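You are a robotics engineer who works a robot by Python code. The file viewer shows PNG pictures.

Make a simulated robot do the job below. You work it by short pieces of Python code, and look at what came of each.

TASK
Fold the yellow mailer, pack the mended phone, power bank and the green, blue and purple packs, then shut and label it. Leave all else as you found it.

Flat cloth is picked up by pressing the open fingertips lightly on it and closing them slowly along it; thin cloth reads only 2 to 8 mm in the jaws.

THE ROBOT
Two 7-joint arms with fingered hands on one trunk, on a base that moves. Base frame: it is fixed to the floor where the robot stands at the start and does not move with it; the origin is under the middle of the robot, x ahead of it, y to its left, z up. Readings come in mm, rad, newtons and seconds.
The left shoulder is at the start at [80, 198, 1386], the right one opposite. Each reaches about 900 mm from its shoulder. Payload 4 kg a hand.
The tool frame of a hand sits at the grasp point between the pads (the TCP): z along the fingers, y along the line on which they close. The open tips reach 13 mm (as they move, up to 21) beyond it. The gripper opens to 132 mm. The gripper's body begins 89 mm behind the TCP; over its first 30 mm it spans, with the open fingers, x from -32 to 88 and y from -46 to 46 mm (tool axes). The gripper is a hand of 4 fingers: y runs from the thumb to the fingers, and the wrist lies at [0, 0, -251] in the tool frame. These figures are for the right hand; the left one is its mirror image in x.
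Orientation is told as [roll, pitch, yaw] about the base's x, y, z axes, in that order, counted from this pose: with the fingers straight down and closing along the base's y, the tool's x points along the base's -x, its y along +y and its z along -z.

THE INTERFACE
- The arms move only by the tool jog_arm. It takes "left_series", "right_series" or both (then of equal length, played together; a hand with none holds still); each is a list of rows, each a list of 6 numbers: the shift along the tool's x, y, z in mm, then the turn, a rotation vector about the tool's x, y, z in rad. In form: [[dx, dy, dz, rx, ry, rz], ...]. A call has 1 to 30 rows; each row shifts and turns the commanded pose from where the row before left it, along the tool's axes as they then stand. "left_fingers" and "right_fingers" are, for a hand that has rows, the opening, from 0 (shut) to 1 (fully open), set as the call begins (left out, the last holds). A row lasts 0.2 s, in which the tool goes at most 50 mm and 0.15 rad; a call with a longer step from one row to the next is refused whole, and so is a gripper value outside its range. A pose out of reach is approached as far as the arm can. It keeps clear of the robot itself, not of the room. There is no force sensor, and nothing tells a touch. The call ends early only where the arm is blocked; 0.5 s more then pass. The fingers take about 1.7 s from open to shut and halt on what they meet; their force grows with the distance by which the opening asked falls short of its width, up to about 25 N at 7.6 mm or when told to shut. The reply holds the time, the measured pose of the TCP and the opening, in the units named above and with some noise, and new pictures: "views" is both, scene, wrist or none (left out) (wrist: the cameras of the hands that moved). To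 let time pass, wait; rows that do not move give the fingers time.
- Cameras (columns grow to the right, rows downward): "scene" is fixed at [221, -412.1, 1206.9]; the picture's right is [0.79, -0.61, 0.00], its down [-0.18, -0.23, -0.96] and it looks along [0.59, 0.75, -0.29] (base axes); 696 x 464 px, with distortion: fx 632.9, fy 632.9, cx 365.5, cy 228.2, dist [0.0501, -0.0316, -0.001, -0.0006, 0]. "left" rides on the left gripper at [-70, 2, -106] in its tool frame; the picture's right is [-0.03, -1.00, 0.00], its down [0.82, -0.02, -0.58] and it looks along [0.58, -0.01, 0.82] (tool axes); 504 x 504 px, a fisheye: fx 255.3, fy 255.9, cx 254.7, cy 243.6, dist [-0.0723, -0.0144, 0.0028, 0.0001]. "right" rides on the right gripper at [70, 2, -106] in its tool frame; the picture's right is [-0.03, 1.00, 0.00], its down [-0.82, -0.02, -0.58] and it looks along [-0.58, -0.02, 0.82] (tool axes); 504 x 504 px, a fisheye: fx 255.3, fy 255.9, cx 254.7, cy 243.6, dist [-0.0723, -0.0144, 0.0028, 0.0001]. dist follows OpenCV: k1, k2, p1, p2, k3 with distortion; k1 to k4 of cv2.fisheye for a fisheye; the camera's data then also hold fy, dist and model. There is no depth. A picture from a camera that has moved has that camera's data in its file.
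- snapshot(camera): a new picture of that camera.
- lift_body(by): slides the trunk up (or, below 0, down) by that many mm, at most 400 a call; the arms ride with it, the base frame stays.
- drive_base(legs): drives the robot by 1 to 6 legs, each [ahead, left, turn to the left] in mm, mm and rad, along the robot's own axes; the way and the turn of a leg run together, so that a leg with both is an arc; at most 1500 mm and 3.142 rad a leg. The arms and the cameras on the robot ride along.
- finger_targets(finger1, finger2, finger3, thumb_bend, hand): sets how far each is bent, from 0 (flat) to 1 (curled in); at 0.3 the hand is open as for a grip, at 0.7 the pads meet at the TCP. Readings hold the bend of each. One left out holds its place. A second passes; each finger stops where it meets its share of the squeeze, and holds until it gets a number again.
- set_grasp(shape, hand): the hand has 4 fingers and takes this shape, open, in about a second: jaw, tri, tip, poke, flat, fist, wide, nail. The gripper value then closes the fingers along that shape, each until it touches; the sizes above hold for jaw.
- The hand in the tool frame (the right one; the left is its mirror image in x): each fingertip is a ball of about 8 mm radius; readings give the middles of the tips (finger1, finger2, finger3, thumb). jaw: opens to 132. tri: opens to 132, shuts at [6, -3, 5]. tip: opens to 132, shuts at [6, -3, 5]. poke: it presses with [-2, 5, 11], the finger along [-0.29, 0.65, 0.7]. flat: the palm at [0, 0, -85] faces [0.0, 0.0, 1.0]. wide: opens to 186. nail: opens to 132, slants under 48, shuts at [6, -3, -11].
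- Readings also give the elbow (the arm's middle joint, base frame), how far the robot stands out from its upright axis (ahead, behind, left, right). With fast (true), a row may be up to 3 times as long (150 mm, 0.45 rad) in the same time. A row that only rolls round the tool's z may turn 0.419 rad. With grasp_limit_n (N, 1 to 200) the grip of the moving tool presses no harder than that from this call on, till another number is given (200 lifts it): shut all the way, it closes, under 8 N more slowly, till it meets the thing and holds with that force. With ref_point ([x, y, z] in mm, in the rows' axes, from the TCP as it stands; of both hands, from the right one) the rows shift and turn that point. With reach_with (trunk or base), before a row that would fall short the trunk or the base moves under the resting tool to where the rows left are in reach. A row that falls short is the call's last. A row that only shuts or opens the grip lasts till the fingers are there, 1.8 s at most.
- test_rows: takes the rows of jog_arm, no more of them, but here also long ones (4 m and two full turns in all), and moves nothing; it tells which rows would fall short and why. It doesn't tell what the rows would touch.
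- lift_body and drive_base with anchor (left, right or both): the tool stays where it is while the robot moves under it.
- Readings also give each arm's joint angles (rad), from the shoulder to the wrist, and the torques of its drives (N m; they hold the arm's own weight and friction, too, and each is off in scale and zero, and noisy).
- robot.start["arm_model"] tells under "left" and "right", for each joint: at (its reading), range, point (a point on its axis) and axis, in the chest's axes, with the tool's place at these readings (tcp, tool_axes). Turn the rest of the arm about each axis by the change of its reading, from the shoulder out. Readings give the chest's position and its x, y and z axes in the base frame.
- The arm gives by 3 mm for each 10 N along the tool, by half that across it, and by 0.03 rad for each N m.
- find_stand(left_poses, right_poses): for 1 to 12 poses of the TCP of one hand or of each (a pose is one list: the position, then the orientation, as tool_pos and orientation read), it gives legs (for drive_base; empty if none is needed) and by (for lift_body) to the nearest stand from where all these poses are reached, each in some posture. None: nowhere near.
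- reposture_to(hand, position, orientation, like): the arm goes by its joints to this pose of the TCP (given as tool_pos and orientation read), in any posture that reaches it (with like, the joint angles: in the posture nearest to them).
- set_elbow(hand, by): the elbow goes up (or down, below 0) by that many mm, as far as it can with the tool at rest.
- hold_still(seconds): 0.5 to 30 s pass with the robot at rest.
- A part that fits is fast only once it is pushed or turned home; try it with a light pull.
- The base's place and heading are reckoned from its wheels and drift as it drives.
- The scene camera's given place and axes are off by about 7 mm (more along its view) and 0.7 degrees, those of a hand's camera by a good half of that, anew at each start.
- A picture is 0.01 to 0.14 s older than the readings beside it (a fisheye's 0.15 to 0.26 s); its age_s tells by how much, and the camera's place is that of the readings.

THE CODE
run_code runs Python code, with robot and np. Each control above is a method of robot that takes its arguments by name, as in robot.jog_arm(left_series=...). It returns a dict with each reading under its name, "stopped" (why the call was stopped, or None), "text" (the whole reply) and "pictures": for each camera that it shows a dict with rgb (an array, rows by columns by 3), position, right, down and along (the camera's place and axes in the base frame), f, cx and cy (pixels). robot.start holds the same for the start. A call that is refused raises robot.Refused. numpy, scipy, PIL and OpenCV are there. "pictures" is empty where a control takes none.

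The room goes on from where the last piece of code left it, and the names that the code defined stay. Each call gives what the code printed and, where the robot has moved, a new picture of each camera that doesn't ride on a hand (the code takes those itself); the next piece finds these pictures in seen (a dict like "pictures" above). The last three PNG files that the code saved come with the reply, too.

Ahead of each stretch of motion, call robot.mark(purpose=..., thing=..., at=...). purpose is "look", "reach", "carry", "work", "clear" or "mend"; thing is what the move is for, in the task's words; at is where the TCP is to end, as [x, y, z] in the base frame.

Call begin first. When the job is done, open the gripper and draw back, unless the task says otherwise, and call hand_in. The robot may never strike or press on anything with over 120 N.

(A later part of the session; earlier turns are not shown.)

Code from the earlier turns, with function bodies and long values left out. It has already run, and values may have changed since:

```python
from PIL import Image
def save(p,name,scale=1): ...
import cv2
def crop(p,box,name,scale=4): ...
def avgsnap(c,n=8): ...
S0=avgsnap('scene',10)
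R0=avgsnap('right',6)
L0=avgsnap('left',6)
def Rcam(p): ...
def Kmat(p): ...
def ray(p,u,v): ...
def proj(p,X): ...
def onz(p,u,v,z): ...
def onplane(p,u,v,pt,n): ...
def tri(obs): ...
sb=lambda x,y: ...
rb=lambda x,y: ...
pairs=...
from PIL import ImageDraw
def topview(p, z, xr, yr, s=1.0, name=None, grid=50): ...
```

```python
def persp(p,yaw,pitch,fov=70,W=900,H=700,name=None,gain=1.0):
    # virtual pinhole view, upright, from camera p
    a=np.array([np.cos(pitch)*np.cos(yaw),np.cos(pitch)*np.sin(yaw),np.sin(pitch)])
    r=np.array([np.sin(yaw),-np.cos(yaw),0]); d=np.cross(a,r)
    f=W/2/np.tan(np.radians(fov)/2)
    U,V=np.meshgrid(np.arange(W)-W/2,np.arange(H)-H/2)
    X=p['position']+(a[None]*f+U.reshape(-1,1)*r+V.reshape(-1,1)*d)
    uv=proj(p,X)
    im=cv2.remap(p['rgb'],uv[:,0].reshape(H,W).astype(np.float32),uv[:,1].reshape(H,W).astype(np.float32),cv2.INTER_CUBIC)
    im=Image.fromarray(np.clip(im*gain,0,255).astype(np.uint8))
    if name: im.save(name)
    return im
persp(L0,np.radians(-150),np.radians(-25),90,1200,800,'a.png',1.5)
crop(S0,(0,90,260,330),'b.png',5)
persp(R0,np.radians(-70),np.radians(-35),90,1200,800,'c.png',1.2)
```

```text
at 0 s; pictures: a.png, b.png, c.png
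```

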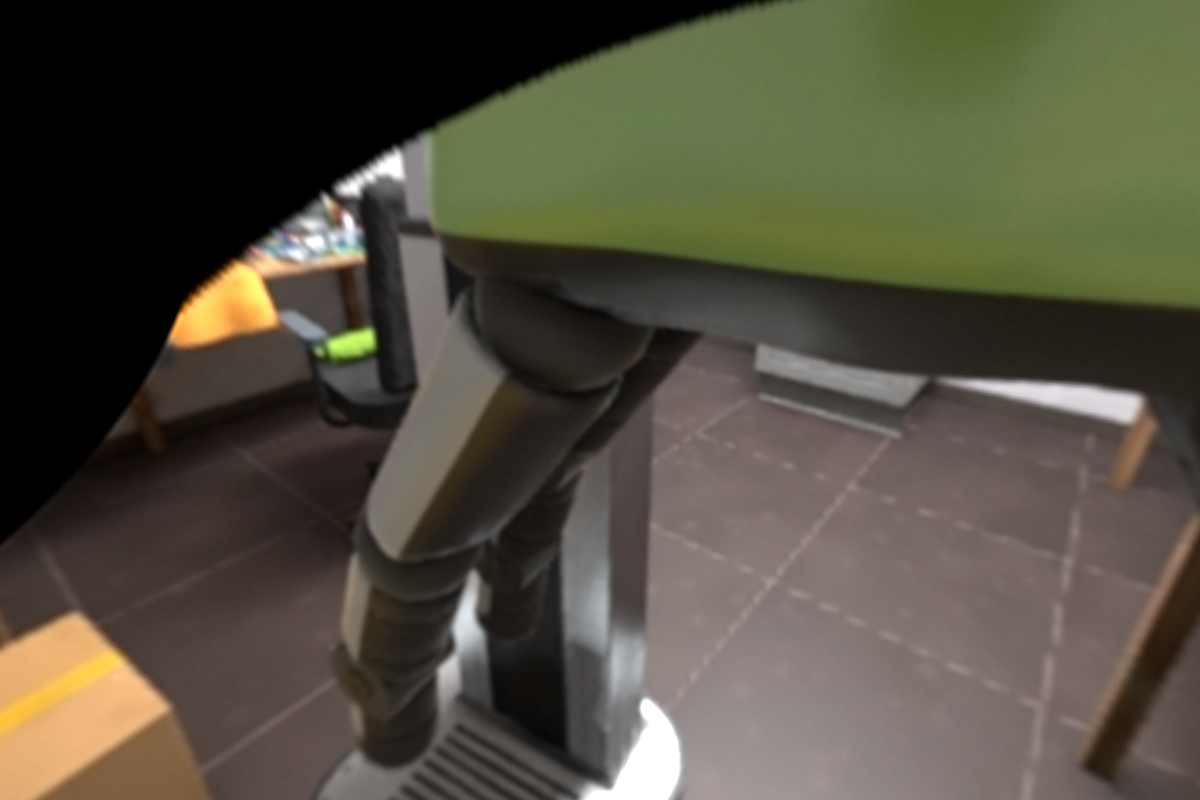

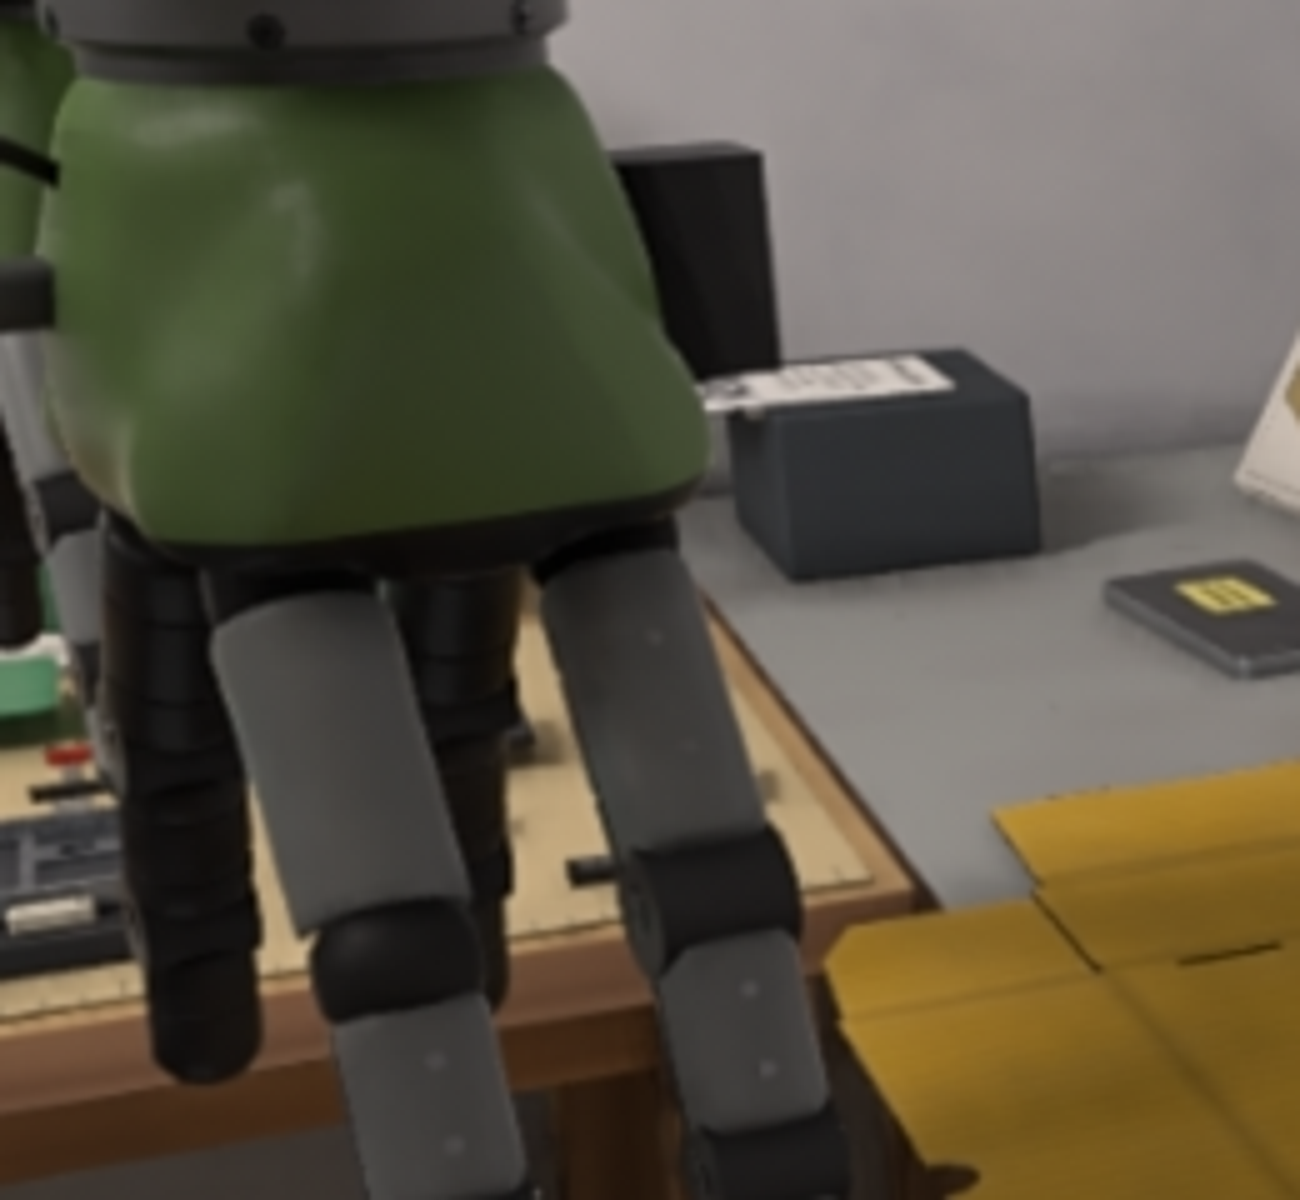

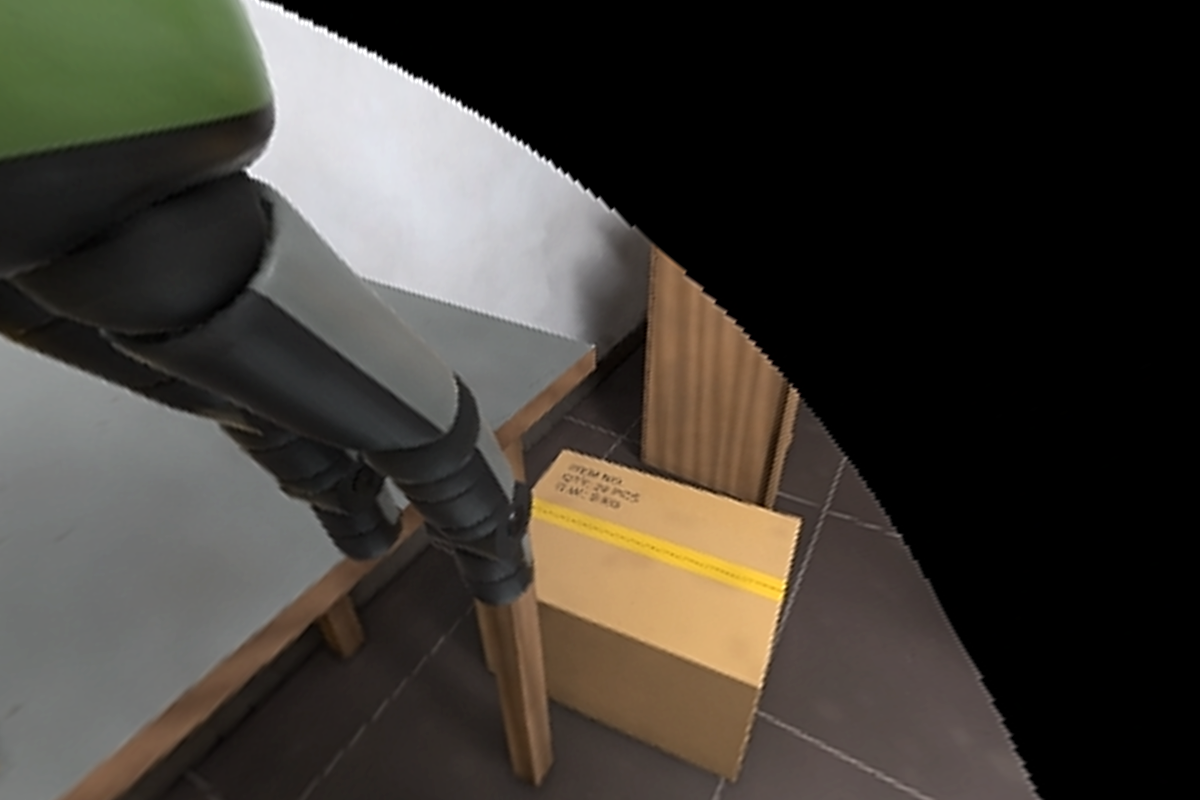

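```python
ZB=853.5
pts={'base_fr':(447,464),'base_br':(853,368),'base_fl':(243,224),'base_bl':(585,163),'lid_hr':(1016,319),'lid_hl':(742,141),'lid_fr':(1305,248),'lid_fl':(1000,97),
'tuck_r':(1408,210),'tuck_l':(1125,78),'wingr_tip':(1368,323),'wingr_2':(1262,352),'wingl_tip':(885,68),'front_r':(222,518),'front_l':(62,260),'notch':(160,369),
'earfr_1':(345,613),'earfr_2':(275,582),'earfr_3':(519,562),'earbr_1':(968,446),'earbr_2':(1095,414),'earbr_3':(1087,379),
'sider_f':(540,577),'sider_b':(970,460),'in_fr':(680,710),'in_br':(1101,580),'inr_f0':(556,578),'tab1a':(738,699),'tab1b':(822,675),'tab2a':(985,622),'tab2b':(1060,600),
'slot1a':(503,442),'slot1b':(585,424),'slot2a':(716,392),'slot2b':(792,374),'slot3a':(302,218),'slot3b':(371,207),'slot4a':(479,186),'slot4b':(544,177),'inl_f':(170,113),'inl_b':(445,70),'sidel_f':(201,168),'sidel_b':(530,122),
'edge1':(445,597),'edge2':(580,768),'edge3':(133,180)}
W={k:onz(S0,*sb(*v),ZB) for k,v in pts.items()}
C=np.mean([W[k] for k in ['base_fr','base_br','base_fl','base_bl']],0)
vv=(W['base_fl']-W['base_fr'])+(W['base_bl']-W['base_br'])+(W['lid_hl']-W['lid_hr']); vv/=np.linalg.norm(vv)
uu=(W['lid_fr']+W['lid_fl']-W['base_fr']-W['base_fl']); uu/=np.linalg.norm(uu)
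print(C,np.degrees(np.arctan2(-vv[0],vv[1])),np.degrees(np.arctan2(uu[1],uu[0])))
yaw0=np.radians(-9.4)
def Rz(a): return np.array([[np.cos(a),-np.sin(a),0],[np.sin(a),np.cos(a),0],[0,0,1.]])
for k,x in W.items(): print(k,(Rz(-yaw0)@(x-C))[:2])
for n,(p,u,v,z) in {'legR':(R0,343/2,305/2,0),'legL':(R0,750/2,313/2,0),'legL2':(R0,863/2,358/2,0),'legLc':(L0,413/2,130/2,0),'legL3':(L0,362/2,565/2,0),'legRc':(L0,823/2,198/2,0),'carton':(R0,286/2,191/2,0)}.items():
    x=onz(p,u,v,z); print(n,x,(Rz(-yaw0)@(x-C))[:2])
print(tri([(R0,566/2,130/2),(L0,657/2,339/2)]),tri([(R0,413/2,135/2),(L0,776/2,354/2)]))
crop(R0,(160,0,340,110),'a.png',6)
crop(L0,(270,120,440,400),'b.png',4)
```

```text
[640.7 274.9 853.5] -9.626862016221885 -10.094032254477565
base_fr [ -77.7 -118.2]
base_br [  77.  -120.5]
base_fl [-77.7 120.4]
base_bl [ 78.4 118.4]
lid_hr [ 153.2 -113.7]
lid_hl [154.6 110.1]
lid_fr [ 297.2 -112.3]
lid_fl [296.2 105.4]
tuck_r [ 364.4 -101. ]
tuck_l [368.6 100. ]
wingr_tip [ 268.2 -179.4]
wingr_2 [ 216.1 -180.2]
wingl_tip [270.6 171.6]
front_r [-152.3 -117.3]
front_l [-152.2  117.5]
notch [-142.8   -1.4]
earfr_1 [-135.9 -188.7]
earfr_2 [-148.8 -162.3]
earfr_3 [ -80.7 -186.9]
earbr_1 [  80.6 -190. ]
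earbr_2 [ 132.3 -191.3]
earbr_3 [ 146.2 -167.9]
sider_f [ -78.4 -197.8]
sider_b [  75.7 -198.4]
in_fr [ -71.8 -278.4]
in_br [  68.6 -279.3]
inr_f0 [ -74.5 -200.6]
tab1a [ -55.6 -281.5]
tab1b [ -29.7 -282.5]
tab2a [  25.2 -281.8]
tab2b [  51.3 -282.5]
slot1a [ -55.7 -112.8]
slot1b [ -26.1 -114.1]
slot2a [  24.6 -114. ]
slot2b [  55.2 -114.3]
slot3a [-54.  115.1]
slot3b [-24.3 113.1]
slot4a [ 25.6 114.3]
slot4b [ 55.1 110.9]
inl_f [-68.6 276.1]
inl_b [ 71.2 275.9]
sidel_f [-75.5 194.8]
sidel_b [ 78.2 181.6]
edge1 [-107.4 -194.6]
edge2 [-105.9 -288.8]
edge3 [-105.7  194.3]
legR [ 511.7 -362.     0. ] [ -23.3 -649.4]
legL [532.5 616.3   0. ] [-162.5  319.1]
legL2 [ 610.7 1042.     0. ] [-154.9  751.9]
legLc [547.5 609.6   0. ] [-146.6  314.9]
legL3 [-671.9  834.6    0. ] [-1386.4   337.8]
legRc [ 527.3 -365.2    0. ] [  -7.3 -650.1]
carton [ 197.1 -478.7    0. ] [-314.5 -816. ]
(array([146.9, 129.8, 247.7]), [1.2, 1.2]) (array([ 147.7, -124.1,  255. ]), [2.2, 2.2])
at 0 s; pictures: a.png, b.png
```

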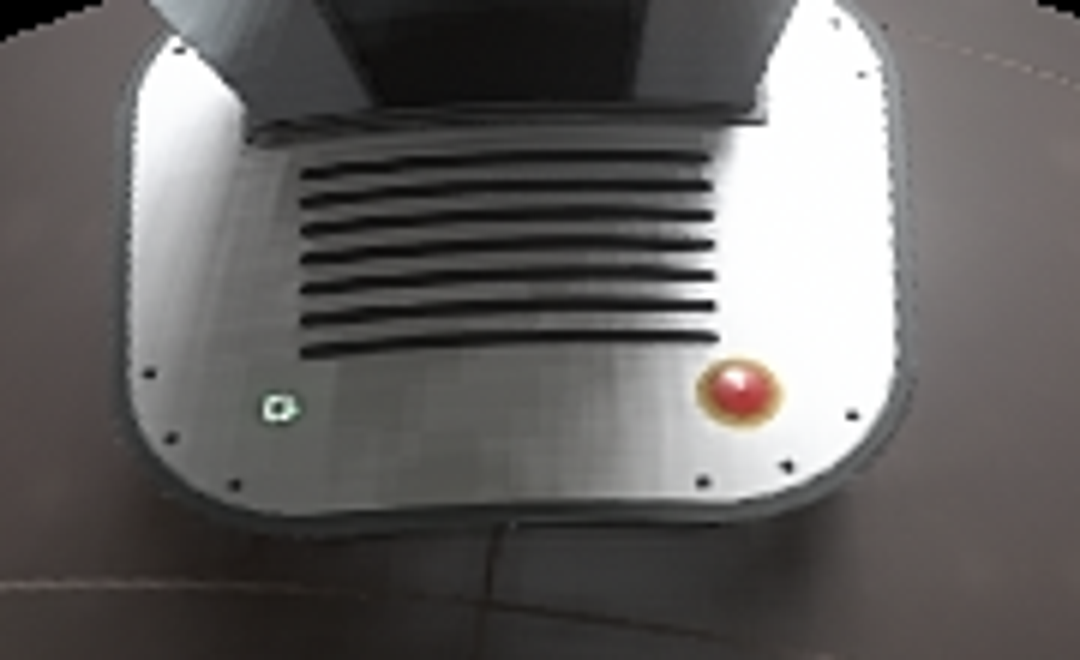

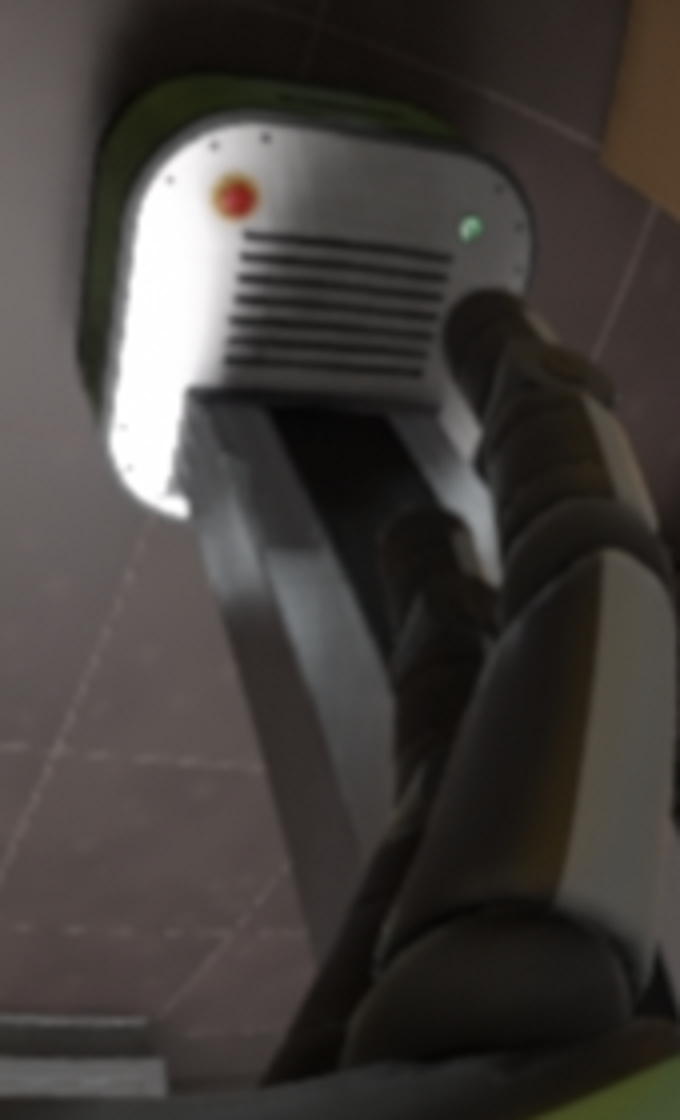

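```python
from scipy.spatial.transform import Rotation as Rot, Slerp
from scipy.optimize import least_squares
R_def=np.array([[-1,0,0],[0,1,0],[0,0,-1.]])
def o2R(o): return Rot.from_euler('xyz',o).as_matrix()@R_def
def R2o(R): return Rot.from_matrix(R@R_def.T).as_euler('xyz')
AM=robot.start['arm_model']
def fk(h,q):
    m=AM[h]; R=np.eye(3); t=np.zeros(3); pts=[]
    for i in range(7):
        a=np.array(m['axis'][i]); a=a/np.linalg.norm(a); p=np.array(m['point'][i])
        pts.append(R@p+t)
        Ri=Rot.from_rotvec(a*(q[i]-m['at'][i])).as_matrix()
        t=R@(p-Ri@p)+t; R=R@Ri
    return R@np.array(m['tcp'])+t, R@np.array(m['tool_axes']).T, np.array(pts)
def ik(h,p,R,q0,chest,head):
    Rc=Rz(head); pc=Rc.T@(np.array(p)-chest); RR=Rc.T@R
    lo,hi=np.array(AM[h]['range']).T
    q0=np.clip(q0,lo+1e-3,hi-1e-3)
    def f(q):
        a,B,_=fk(h,q); return np.r_[(a-pc),200*Rot.from_matrix(B@RR.T).as_rotvec(),0.5*(q-q0)]
    s=least_squares(f,q0,bounds=(lo,hi)); e=f(s.x)
    return s.x,np.linalg.norm(e[:3]),np.linalg.norm(e[3:6])/200,(Rc@fk(h,s.x)[2].T).T+chest
st=robot.start
pR=np.array(st['right_tool_pos']); RR=o2R(st['right_orientation'])
for nm,xs,L in [('f-x+18',18,[(115,420),(158,560),(185,690),(192,755)]),('f-x-18',-18,[(250,405),(285,535),(308,645),(315,715)])]:
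    for u,v in L:
        X=onplane(S0,u/2,v/2,pR+RR@[xs,0,0],RR[:,0]); X2=onplane(S0,u/2,v/2,pR+RR@[0,-74,0],RR[:,1]); print(nm,RR.T@(X-pR),RR.T@(X2-pR))
print(proj(S0,[pR+RR@np.array(t) for t in st['right_fingertips']])*2)
print(proj(R0,[pR+RR@np.array(t) for t in st['right_fingertips']])*2)
for u,v in [(243,408),(225,440),(185,530),(195,750)]:
    X=onplane(R0,u/2,v/2,pR+RR@[18,0,0],RR[:,0]); print(RR.T@(X-pR))
for u,v in [(775,405),(812,425),(832,510),(770,760)]:
    X=onplane(R0,u/2,v/2,pR+RR@[18,0,0],RR[:,0]); print(RR.T@(X-pR))
crop(S0,(0,150,220,410),'a.png',5)
```

```text
f-x+18 [ 18.  -53.4 -92.4] [ 22.1 -74.  -97.6]
f-x+18 [ 18.  -81.8 -57.8] [ 16.3 -74.  -54.9]
f-x+18 [ 18.  -92.8 -21.8] [ 13.8 -74.  -12.7]
f-x+18 [ 18.  -90.9  -0.2] [ 14.3 -74.    8.9]
f-x-18 [-18.  -60.3 -92.7] [-13.9 -74.  -96.2]
f-x-18 [-18.  -79.9 -56.5] [-19.9 -74.  -54.3]
f-x-18 [-18.  -90.6 -24.3] [-23.3 -74.  -16.5]
f-x-18 [-18.  -90.5  -0.8] [-23.3 -74.    8.1]
[[ 65.8 593.7]
 [167.3 569.4]
 [298.4 710.2]
 [176.8 748.2]]
[[782.9 398.5]
 [757.  509.6]
 [269.9 517.5]
 [237.1 411. ]]
[ 18.  -73.    7.2]
[ 18.  -69.6 -10.5]
[ 18.  -61.8 -44.8]
[ 18.  -38.9 -87.9]
[18.  69.5  1.7]
[18.  76.2 -8.5]
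[ 18.   61.9 -42.4]
[ 18.   30.2 -87.5]
at 0 s; pictures: a.png
```

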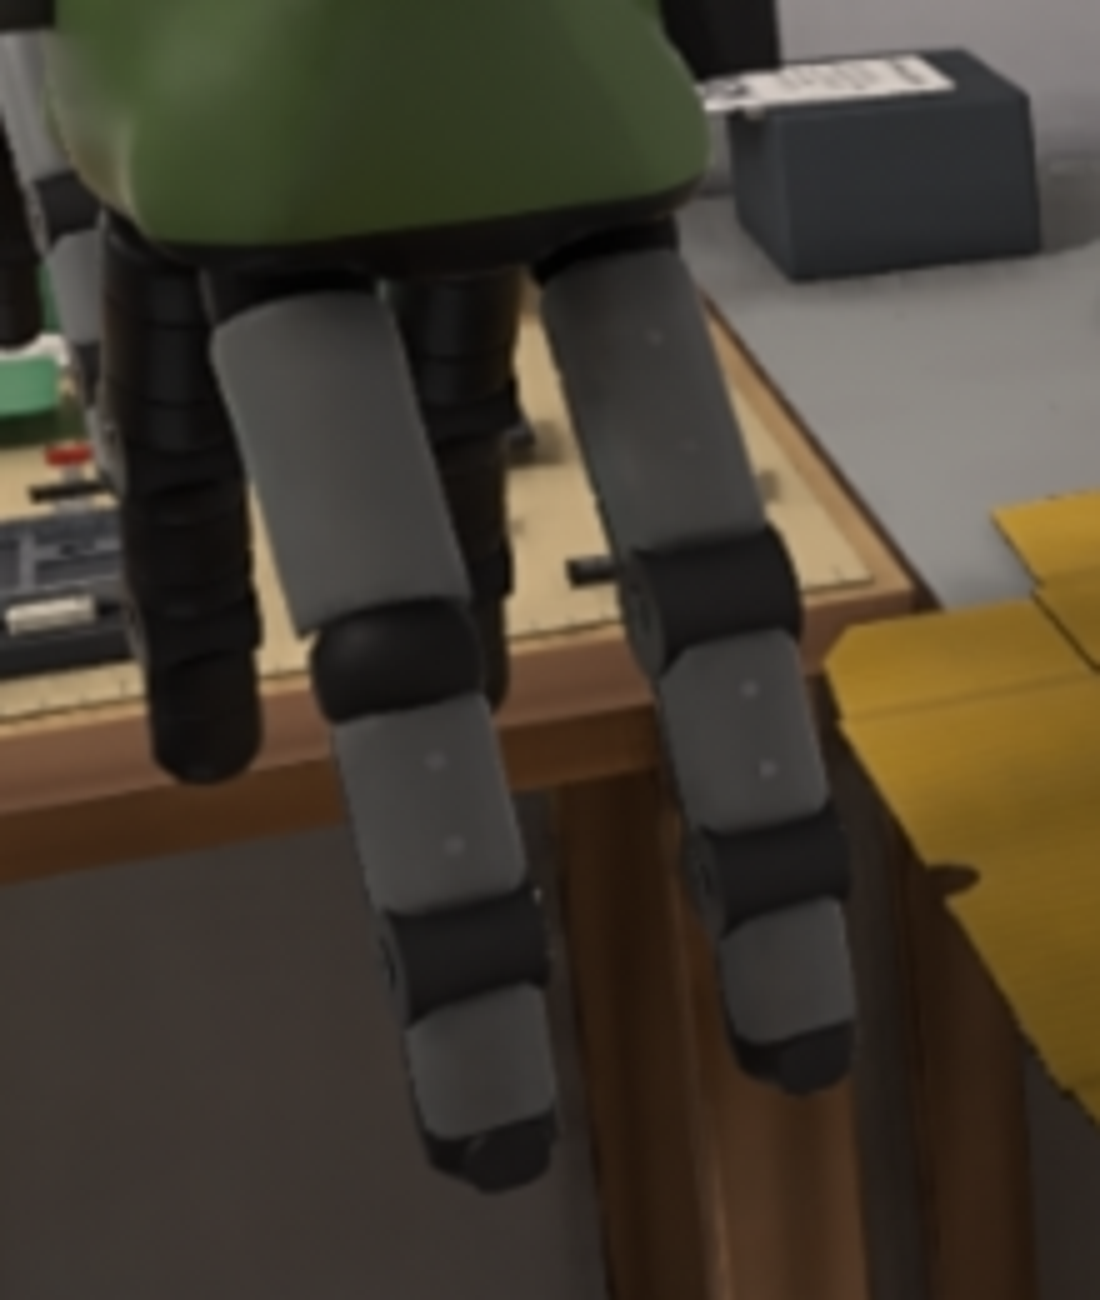

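```python
np.set_printoptions(precision=2,suppress=True)
BOX={'o':np.array([640.7,274.9,851.0]),'yaw':np.radians(-9.7)}
def B2W(p): return BOX['o']+Rz(BOX['yaw'])@np.array(p,float)
def W2B(p): return Rz(-BOX['yaw'])@(np.array(p,float)-BOX['o'])
def nrm(a): a=np.array(a,float); return a/np.linalg.norm(a)
def frame(z,x=None,y=None):
    z=nrm(z)
    if x is not None:
        x=nrm(np.array(x,float)-z*(z@np.array(x,float))); y=np.cross(z,x)
    else:
        y=nrm(np.array(y,float)-z*(z@np.array(y,float))); x=np.cross(y,z)
    return np.array([x,y,z]).T
def sd(a): return np.sin(np.radians(a))
def cd(a): return np.cos(np.radians(a))
def pose(p,Rb): return B2W(p),Rz(BOX['yaw'])@Rb
key={'left':[('start',(-350,70,140),frame((0,0,-1),x=(-1,0,0))),
 ('in',(-230,0,60),frame((cd(50),0,-sd(50)),x=(0,1,0))),
 ('pinch',(-132,0,10),frame((cd(15),0,-sd(15)),x=(0,1,0))),('p60',(-105,0,48),frame((cd(60),0,-sd(60)),x=(0,1,0))),('vert',(-77,0,55),frame((0,0,-1),x=(0,1,0))),('over',(-45,0,45),frame((cd(130),0,-sd(130)),x=(0,1,0))),
 ('vert',(-77,0,55),frame((0,0,-1),x=(0,1,0))),('side',(0,165,40),frame((0,-sd(50),-cd(50)),y=(1,0,0))),('v2',(0,120,100),frame((0,0,-1),y=(1,0,0))),('roll',(0,100,40),frame((0,0,-1),x=(1,0,0)))],
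 'right':[('start',(-280,-290,164),frame((0,0,-1),x=(-1,0,0))),('mid',(0,-250,100),frame((0.2,0.4,-1),x=(-1,0,0))),('under',(150,-110,10),frame((0.35,0.75,-0.55),x=(-1,0,0))),('up',(40,-100,90),frame((0,0.8,-0.55),x=(-1,0,0))),('side',(0,-165,40),frame((0,sd(50),-cd(50)),y=(1,0,0))),('v2',(0,-120,100),frame((0,0,-1),y=(1,0,0))),('roll',(0,-100,40),frame((0,0,-1),x=(-1,0,0)))]}
for su,sv,cz in [(-450,-20,1386),(-450,-20,1320),(-500,-20,1320)]:
    ch=B2W((su,sv,0)); ch[2]=cz; print('stand',su,sv,cz,ch)
    for h in key:
        q=np.array(AM[h]['at'])
        for n,p,Rb in key[h]:
            q,e1,e2,J=ik(h,*pose(p,Rb),q,ch,BOX['yaw']); print(' ',h,n,q,round(e1,1),round(e2,2),W2B(J[3]).round())
```

```text
stand -450 -20 1386 [ 193.76  331.01 1386.  ]
  left start [-0.62 -1.15  0.46  2.57  1.01 -2.27  3.  ] 33.2 0.2 [-561.  313.  315.]
  left in [-1.69 -0.68  0.33  2.1   0.08 -2.23  2.34] 0.0 0.0 [-356.  305.  235.]
  left pinch [-1.59 -0.45  0.09  1.57 -0.75 -1.81  2.49] 0.0 0.0 [-369.  274.  214.]
  left p60 [-0.9  -0.53  0.37  2.01  0.17 -1.81  1.43] 0.0 0.0 [-420.  238.  219.]
  left vert [-0.54 -0.35  0.76  1.49  0.96 -2.46  1.5 ] 0.0 0.0 [-334.  154.  238.]
  left over [-0.35  0.37  0.69  0.32  1.48 -2.79  1.61] 0.0 0.0 [-159.  100.  329.]
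  left vert [-0.54 -0.34  0.76  1.5   0.96 -2.47  1.5 ] 0.0 0.0 [-334.  154.  238.]
  left side [ 0.45 -0.01  0.49  1.1   1.79 -2.48  0.67] 0.0 0.0 [-275.  224.  235.]
  left v2 [-0.15 -0.23  0.82  1.43  1.16 -2.71  1.31] 0.0 0.0 [-287.  164.  252.]
  left roll [-0.2  -0.07  0.41  1.57  0.96 -2.47 -0.4 ] 0.0 0.0 [-293.  161.  222.]
  right start [ 0.66 -1.15  0.83  2.4   1.84  2.86 -0.39] 2.4 0.02 [-507. -112.  296.]
  right mid [ 0.36 -0.15  0.46  1.74  2.54  2.59  0.39] 0.0 0.0 [-314. -240.  220.]
  right under [-0.04  0.45 -0.21  1.6   2.86  1.94  1.24] 38.8 0.56 [-224. -212.  229.]
  right up [ 0.19  0.43 -0.21  1.6   2.86  2.73  0.46] 22.1 0.19 [-231. -245.  227.]
  right side [ 0.35  0.3  -0.21  1.61  2.86  2.64  1.9 ] 11.1 0.09 [-275. -253.  211.]
  right v2 [-0.26 -0.1   0.61  1.55  1.84  2.86  2.1 ] 0.0 0.0 [-277. -193.  240.]
  right roll [-0.31 -0.11  0.56  1.43  2.23  2.4   0.97] 0.0 0.0 [-287. -192.  233.]
stand -450 -20 1320 [ 193.76  331.01 1320.  ]
  left start [-0.42 -1.15  0.6   2.57  1.28 -2.55  3.  ] 63.6 0.26 [-564.  262.  239.]
  left in [-1.69 -0.69  0.42  2.24  0.25 -2.53  2.4 ] 0.0 0.0 [-358.  294.  168.]
  left pinch [-1.59 -0.56  0.18  1.8  -0.71 -1.88  2.33] 0.0 0.0 [-369.  296.  158.]
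  left p60 [-0.9  -0.57  0.52  2.09  0.31 -2.09  1.49] 0.0 0.0 [-410.  225.  158.]
  left vert [-0.54 -0.51  1.19  1.32  1.1  -2.65  1.64] 0.0 0.0 [-328.  151.  214.]
  left over [-0.35  0.27  1.12  0.03  1.55 -2.86  1.7 ] 4.5 0.03 [-167.  103.  315.]
  left vert [-0.54 -0.5   1.17  1.34  1.12 -2.67  1.66] 0.0 0.0 [-328.  151.  212.]
  left side [ 0.45 -0.19  0.89  0.99  1.96 -2.65  0.9 ] 0.0 0.0 [-276.  223.  200.]
  left v2 [-0.15 -0.4   1.31  1.15  1.3  -2.86  1.45] 0.0 0.0 [-283.  163.  240.]
  left roll [-0.2  -0.16  0.71  1.51  1.3  -2.86 -0.07] 0.0 0.0 [-280.  158.  180.]
  right start [ 0.66 -1.15  0.79  2.57  1.84  2.86 -0.39] 30.8 0.15 [-512. -108.  231.]
  right mid [ 0.36 -0.31  0.91  1.56  2.32  2.86  0.2 ] 0.0 0.0 [-302. -244.  191.]
  right under [ 0.02  0.49 -0.21  1.7   2.86  2.17  1.12] 33.1 0.47 [-210. -221.  170.]
  right up [ 0.2   0.43 -0.21  1.77  2.86  2.85  0.52] 11.5 0.11 [-231. -246.  161.]
  right side [ 0.36  0.3  -0.24  1.82  2.85  2.78  1.94] 0.0 0.0 [-282. -252.  143.]
  right v2 [-0.26 -0.35  1.28  1.13  1.84  2.86  2.1 ] 0.0 0.0 [-277. -193.  240.]
  right roll [-0.31 -0.38  1.24  1.02  2.22  2.41  0.96] 0.0 0.0 [-287. -192.  231.]
stand -500 -20 1320 [ 144.48  339.43 1320.  ]
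  left start [-0.42 -1.15  0.68  2.57  1.21 -2.55  3.  ] 41.2 0.23 [-603.  257.  235.]
  left in [-1.4  -0.71  0.46  2.21  0.08 -2.2   1.97] 0.0 0.0 [-440.  292.  171.]
  left pinch [-1.32 -0.56  0.2   1.78 -0.89 -1.53  2.1 ] 0.0 0.0 [-450.  287.  157.]
  left p60 [-0.75 -0.51  0.62  1.93  0.32 -2.    1.32] 0.0 0.0 [-442.  196.  160.]
  left vert [-0.47 -0.33  1.15  1.16  1.06 -2.59  1.53] 0.0 0.0 [-340.  135.  221.]
  left over [-0.32  0.64  0.67  0.07  1.49 -2.83  1.62] 0.0 0.0 [-162.   92.  328.]
  left vert [-0.47 -0.24  0.95  1.32  1.2  -2.76  1.68] 0.0 0.0 [-334.  132.  203.]
  left side [ 0.41  0.09  0.61  1.    1.91 -2.58  0.88] 0.0 0.0 [-282.  236.  197.]
  left v2 [-0.13 -0.12  1.11  1.08  1.3  -2.86  1.43] 0.0 0.0 [-284.  158.  240.]
  left roll [-0.18  0.12  0.44  1.49  1.28 -2.85 -0.11] 0.0 0.0 [-282.  151.  181.]
  right start [ 0.47 -1.15  0.98  2.41  1.84  2.86 -0.19] 23.0 0.17 [-552. -152.  229.]
  right mid [ 0.32 -0.02  0.64  1.55  2.32  2.86  0.24] 0.0 0.0 [-304. -257.  186.]
  right under [-0.02  0.6  -0.21  1.54  2.86  2.03  1.21] 36.7 0.51 [-229. -215.  189.]
  right up [ 0.17  0.59 -0.21  1.56  2.86  2.78  0.53] 16.6 0.16 [-234. -250.  187.]
  right side [ 0.31  0.44 -0.21  1.61  2.86  2.72  1.98] 5.3 0.05 [-282. -263.  162.]
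  right v2 [-0.23 -0.08  1.07  1.07  1.84  2.86  2.07] 0.0 0.0 [-279. -185.  240.]
  right roll [-0.27 -0.12  1.04  0.96  2.22  2.42  0.92] 0.0 0.0 [-290. -181.  230.]
at 0 s; pictures: none, as the robot has not moved
```

```python
def legto(st,xy,head):
    x,y,h=st['robot x, y, heading']; d=Rz(-h)[:2,:2]@(np.array(xy)-[x,y]); th=head-h
    if abs(th)<1e-4: return [float(d[0]),float(d[1]),0.0]
    V=np.array([[np.sin(th),-(1-np.cos(th))],[1-np.cos(th),np.sin(th)]])/th
    a=np.linalg.solve(V,d); return [float(a[0]),float(a[1]),float(th)]
tg=B2W((-490,-20,0))
leg=legto(st,tg[:2],BOX['yaw']); print(tg,leg)
robot.mark(purpose='reach',thing='yellow mailer',at=[float(x) for x in B2W((-173,13,164))])
st=robot.drive_base(legs=[leg]); print(st['text'])
S1=avgsnap('scene',6); R1=avgsnap('right',6); L1=avgsnap('left',6)
save(R1,'a.png',2); save(L1,'b.png',2)
```

```text
[154.34 337.75 851.  ] [127.85353443872114, 346.60257454610746, -0.17329693744344996]
time: 3.7
left_tool_pos: [566.6, 674.1, 992.8]
left_orientation: [-0.003, 0.001, -0.174]
left_gripper_width: 132.0
left_shape: jaw
left_bend: [0.3, 0.3, 0.3, 0.3]
left_fingertips: [[-18.3, 74.5, 5.5], [17.8, 73.7, 5.0], [18.6, -73.5, 5.4], [-17.9, -73.8, 4.4]]
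left_joint angles: [0.651, -0.667, 1.449, 1.201, 1.086, -2.627, 2.005]
left_joint torques: [0.64, 5.87, 12.36, 5.58, -0.06, -0.02, -0.02]
left_elbow: [307.3, 536.7, 1156.6]
right_tool_pos: [474.1, 316.3, 1014.7]
right_orientation: [-0.002, 0.003, -0.173]
right_gripper_width: 131.9
right_shape: jaw
right_bend: [0.3, 0.3, 0.3, 0.3]
right_fingertips: [[18.5, 73.8, 5.0], [-18.6, 74.6, 4.4], [-18.3, -74.0, 4.7], [18.2, -74.0, 5.2]]
right_joint angles: [-0.771, -0.654, 1.447, 1.264, 1.859, 2.847, 1.061]
right_joint torques: [-1.03, 6.88, 10.3, 7.11, -0.13, -0.14, 0.1]
right_elbow: [236.0, 153.4, 1156.3]
trunk travel left (down, up): [-792.0, 48.0]
robot x, y, heading: [154.6, 338.1, -0.17]
stands out: [442.0, 275.0, 485.0, 352.0]
chest position: [156.7, 340.4, 1382.3]
chest axes: [[0.9851, -0.172, -0.0014], [0.172, 0.9851, -0.0018], [0.0017, 0.0015, 1.0]]
at 4 s; pictures: scene, a.png, b.png
```

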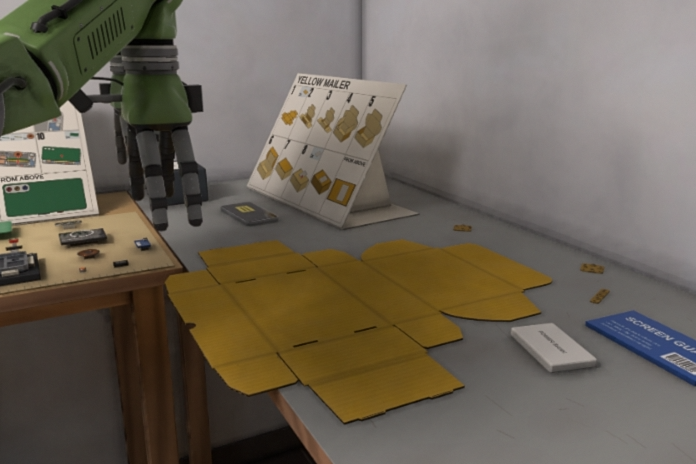

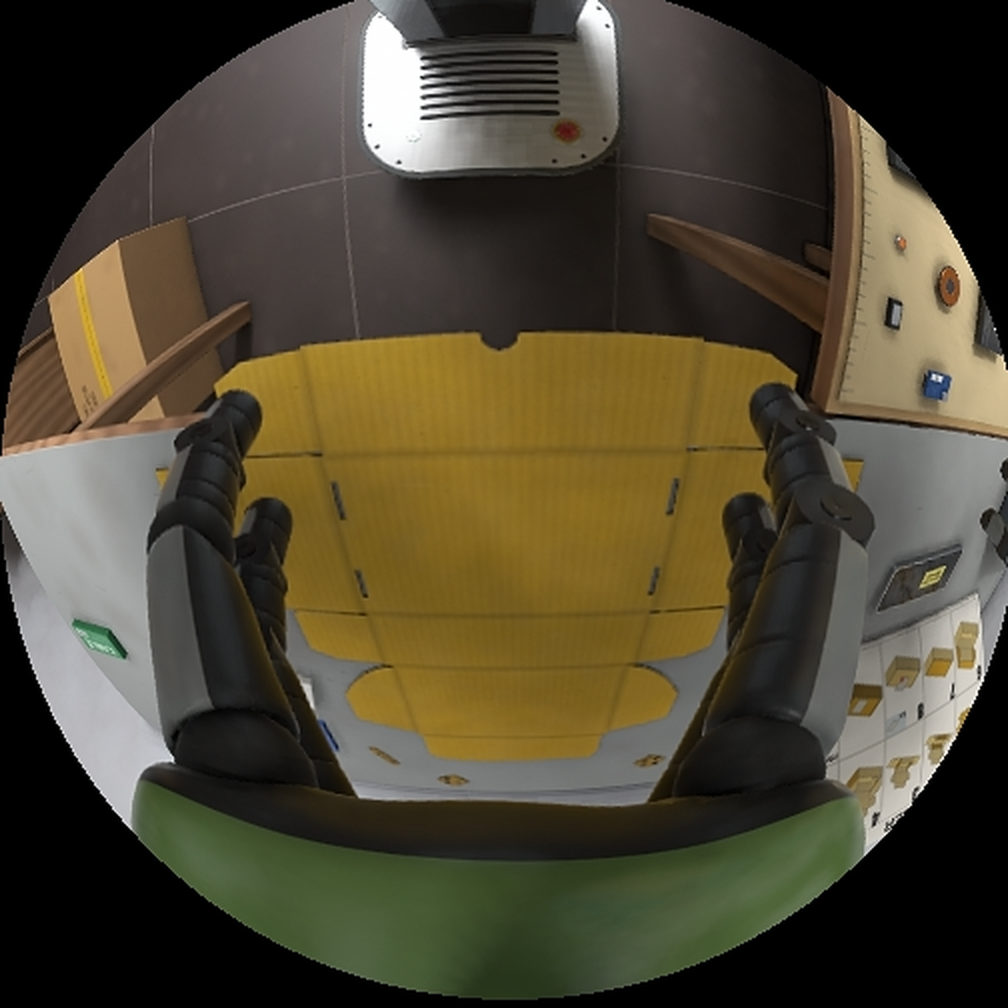

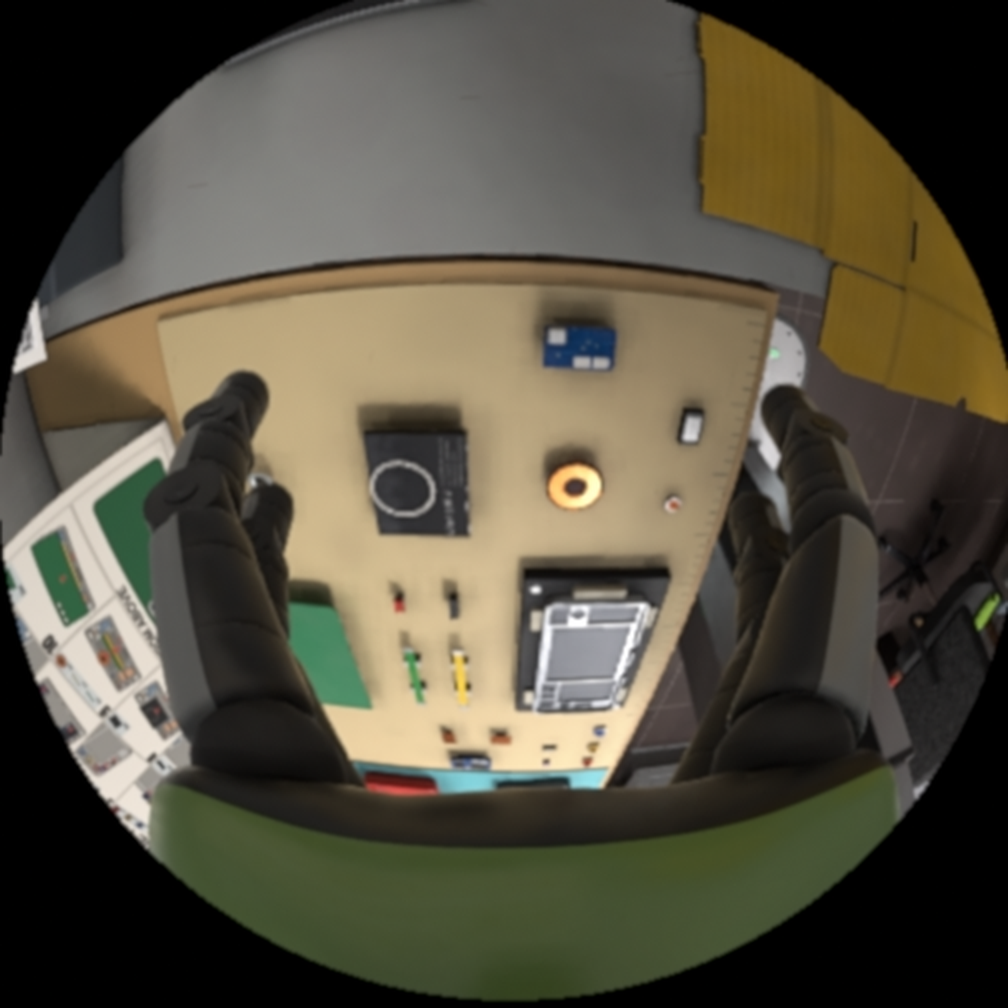

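```python
def tv(p,w,ur,vr,s=1.0,name=None,grid=50,gain=1.0):
    H=int((ur[1]-ur[0])*s); Wd=int((vr[1]-vr[0])*s)
    us=ur[1]-(np.arange(H)+.5)/s; vs=vr[1]-(np.arange(Wd)+.5)/s
    XX,YY=np.meshgrid(us,vs,indexing='ij'); X=np.stack([XX.ravel(),YY.ravel(),np.full(XX.size,float(w))],1)@Rz(BOX['yaw']).T+BOX['o']
    uv=proj(p,X); c=(X-p['position'])@p['along']
    if p['model']!='fisheye': uv[c<50]=-99
    im=cv2.remap(p['rgb'],uv[:,0].reshape(H,Wd).astype(np.float32),uv[:,1].reshape(H,Wd).astype(np.float32),cv2.INTER_CUBIC)
    im=Image.fromarray(np.clip(im*float(gain),0,255).astype(np.uint8))
    if grid:
        d=ImageDraw.Draw(im,'RGBA')
        for x in range(int(np.ceil(ur[0]/grid))*grid,int(ur[1])+1,grid):
            r=(ur[1]-x)*s; d.line([(0,r),(Wd,r)],fill=(0,255,255,70)); d.text((2,r),str(x),fill=(0,255,255,255))
        for y in range(int(np.ceil(vr[0]/grid))*grid,int(vr[1])+1,grid):
            c=(vr[1]-y)*s; d.line([(c,0),(c,H)],fill=(0,255,255,70)); d.text((c+2,2),str(y),fill=(0,255,255,255))
    if name: im.save(name)
    return im
tv(R1,2.5,(-200,400),(-320,320),2,'a.png')
tv(L1,2.5,(-200,100),(0,400),3,'b.png')
crop(S1,(110,100,240,250),'c.png',8)
RR=o2R(st['right_orientation']); pR=np.array(st['right_tool_pos'])
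print((proj(S1,[pR+RR@np.array(t) for t in st['right_fingertips']])+0.5-[110,100])*8)
RL=o2R(st['left_orientation']); pL=np.array(st['left_tool_pos'])
print((proj(S1,[pL+RL@np.array(t) for t in st['left_fingertips']])+0.5-[110,100])*8)
print(W2B(onz(R1,98/2,638/2,866)))
```

```text
[[173.01 754.64]
 [413.85 725.17]
 [626.53 952.25]
 [351.13 990.36]]
[[233.32 468.15]
 [ 63.39 480.01]
 [163.61 606.17]
 [354.39 584.21]]
[ 176.69 -568.     15.  ]
at 4 s; pictures: a.png, b.png, c.png
```

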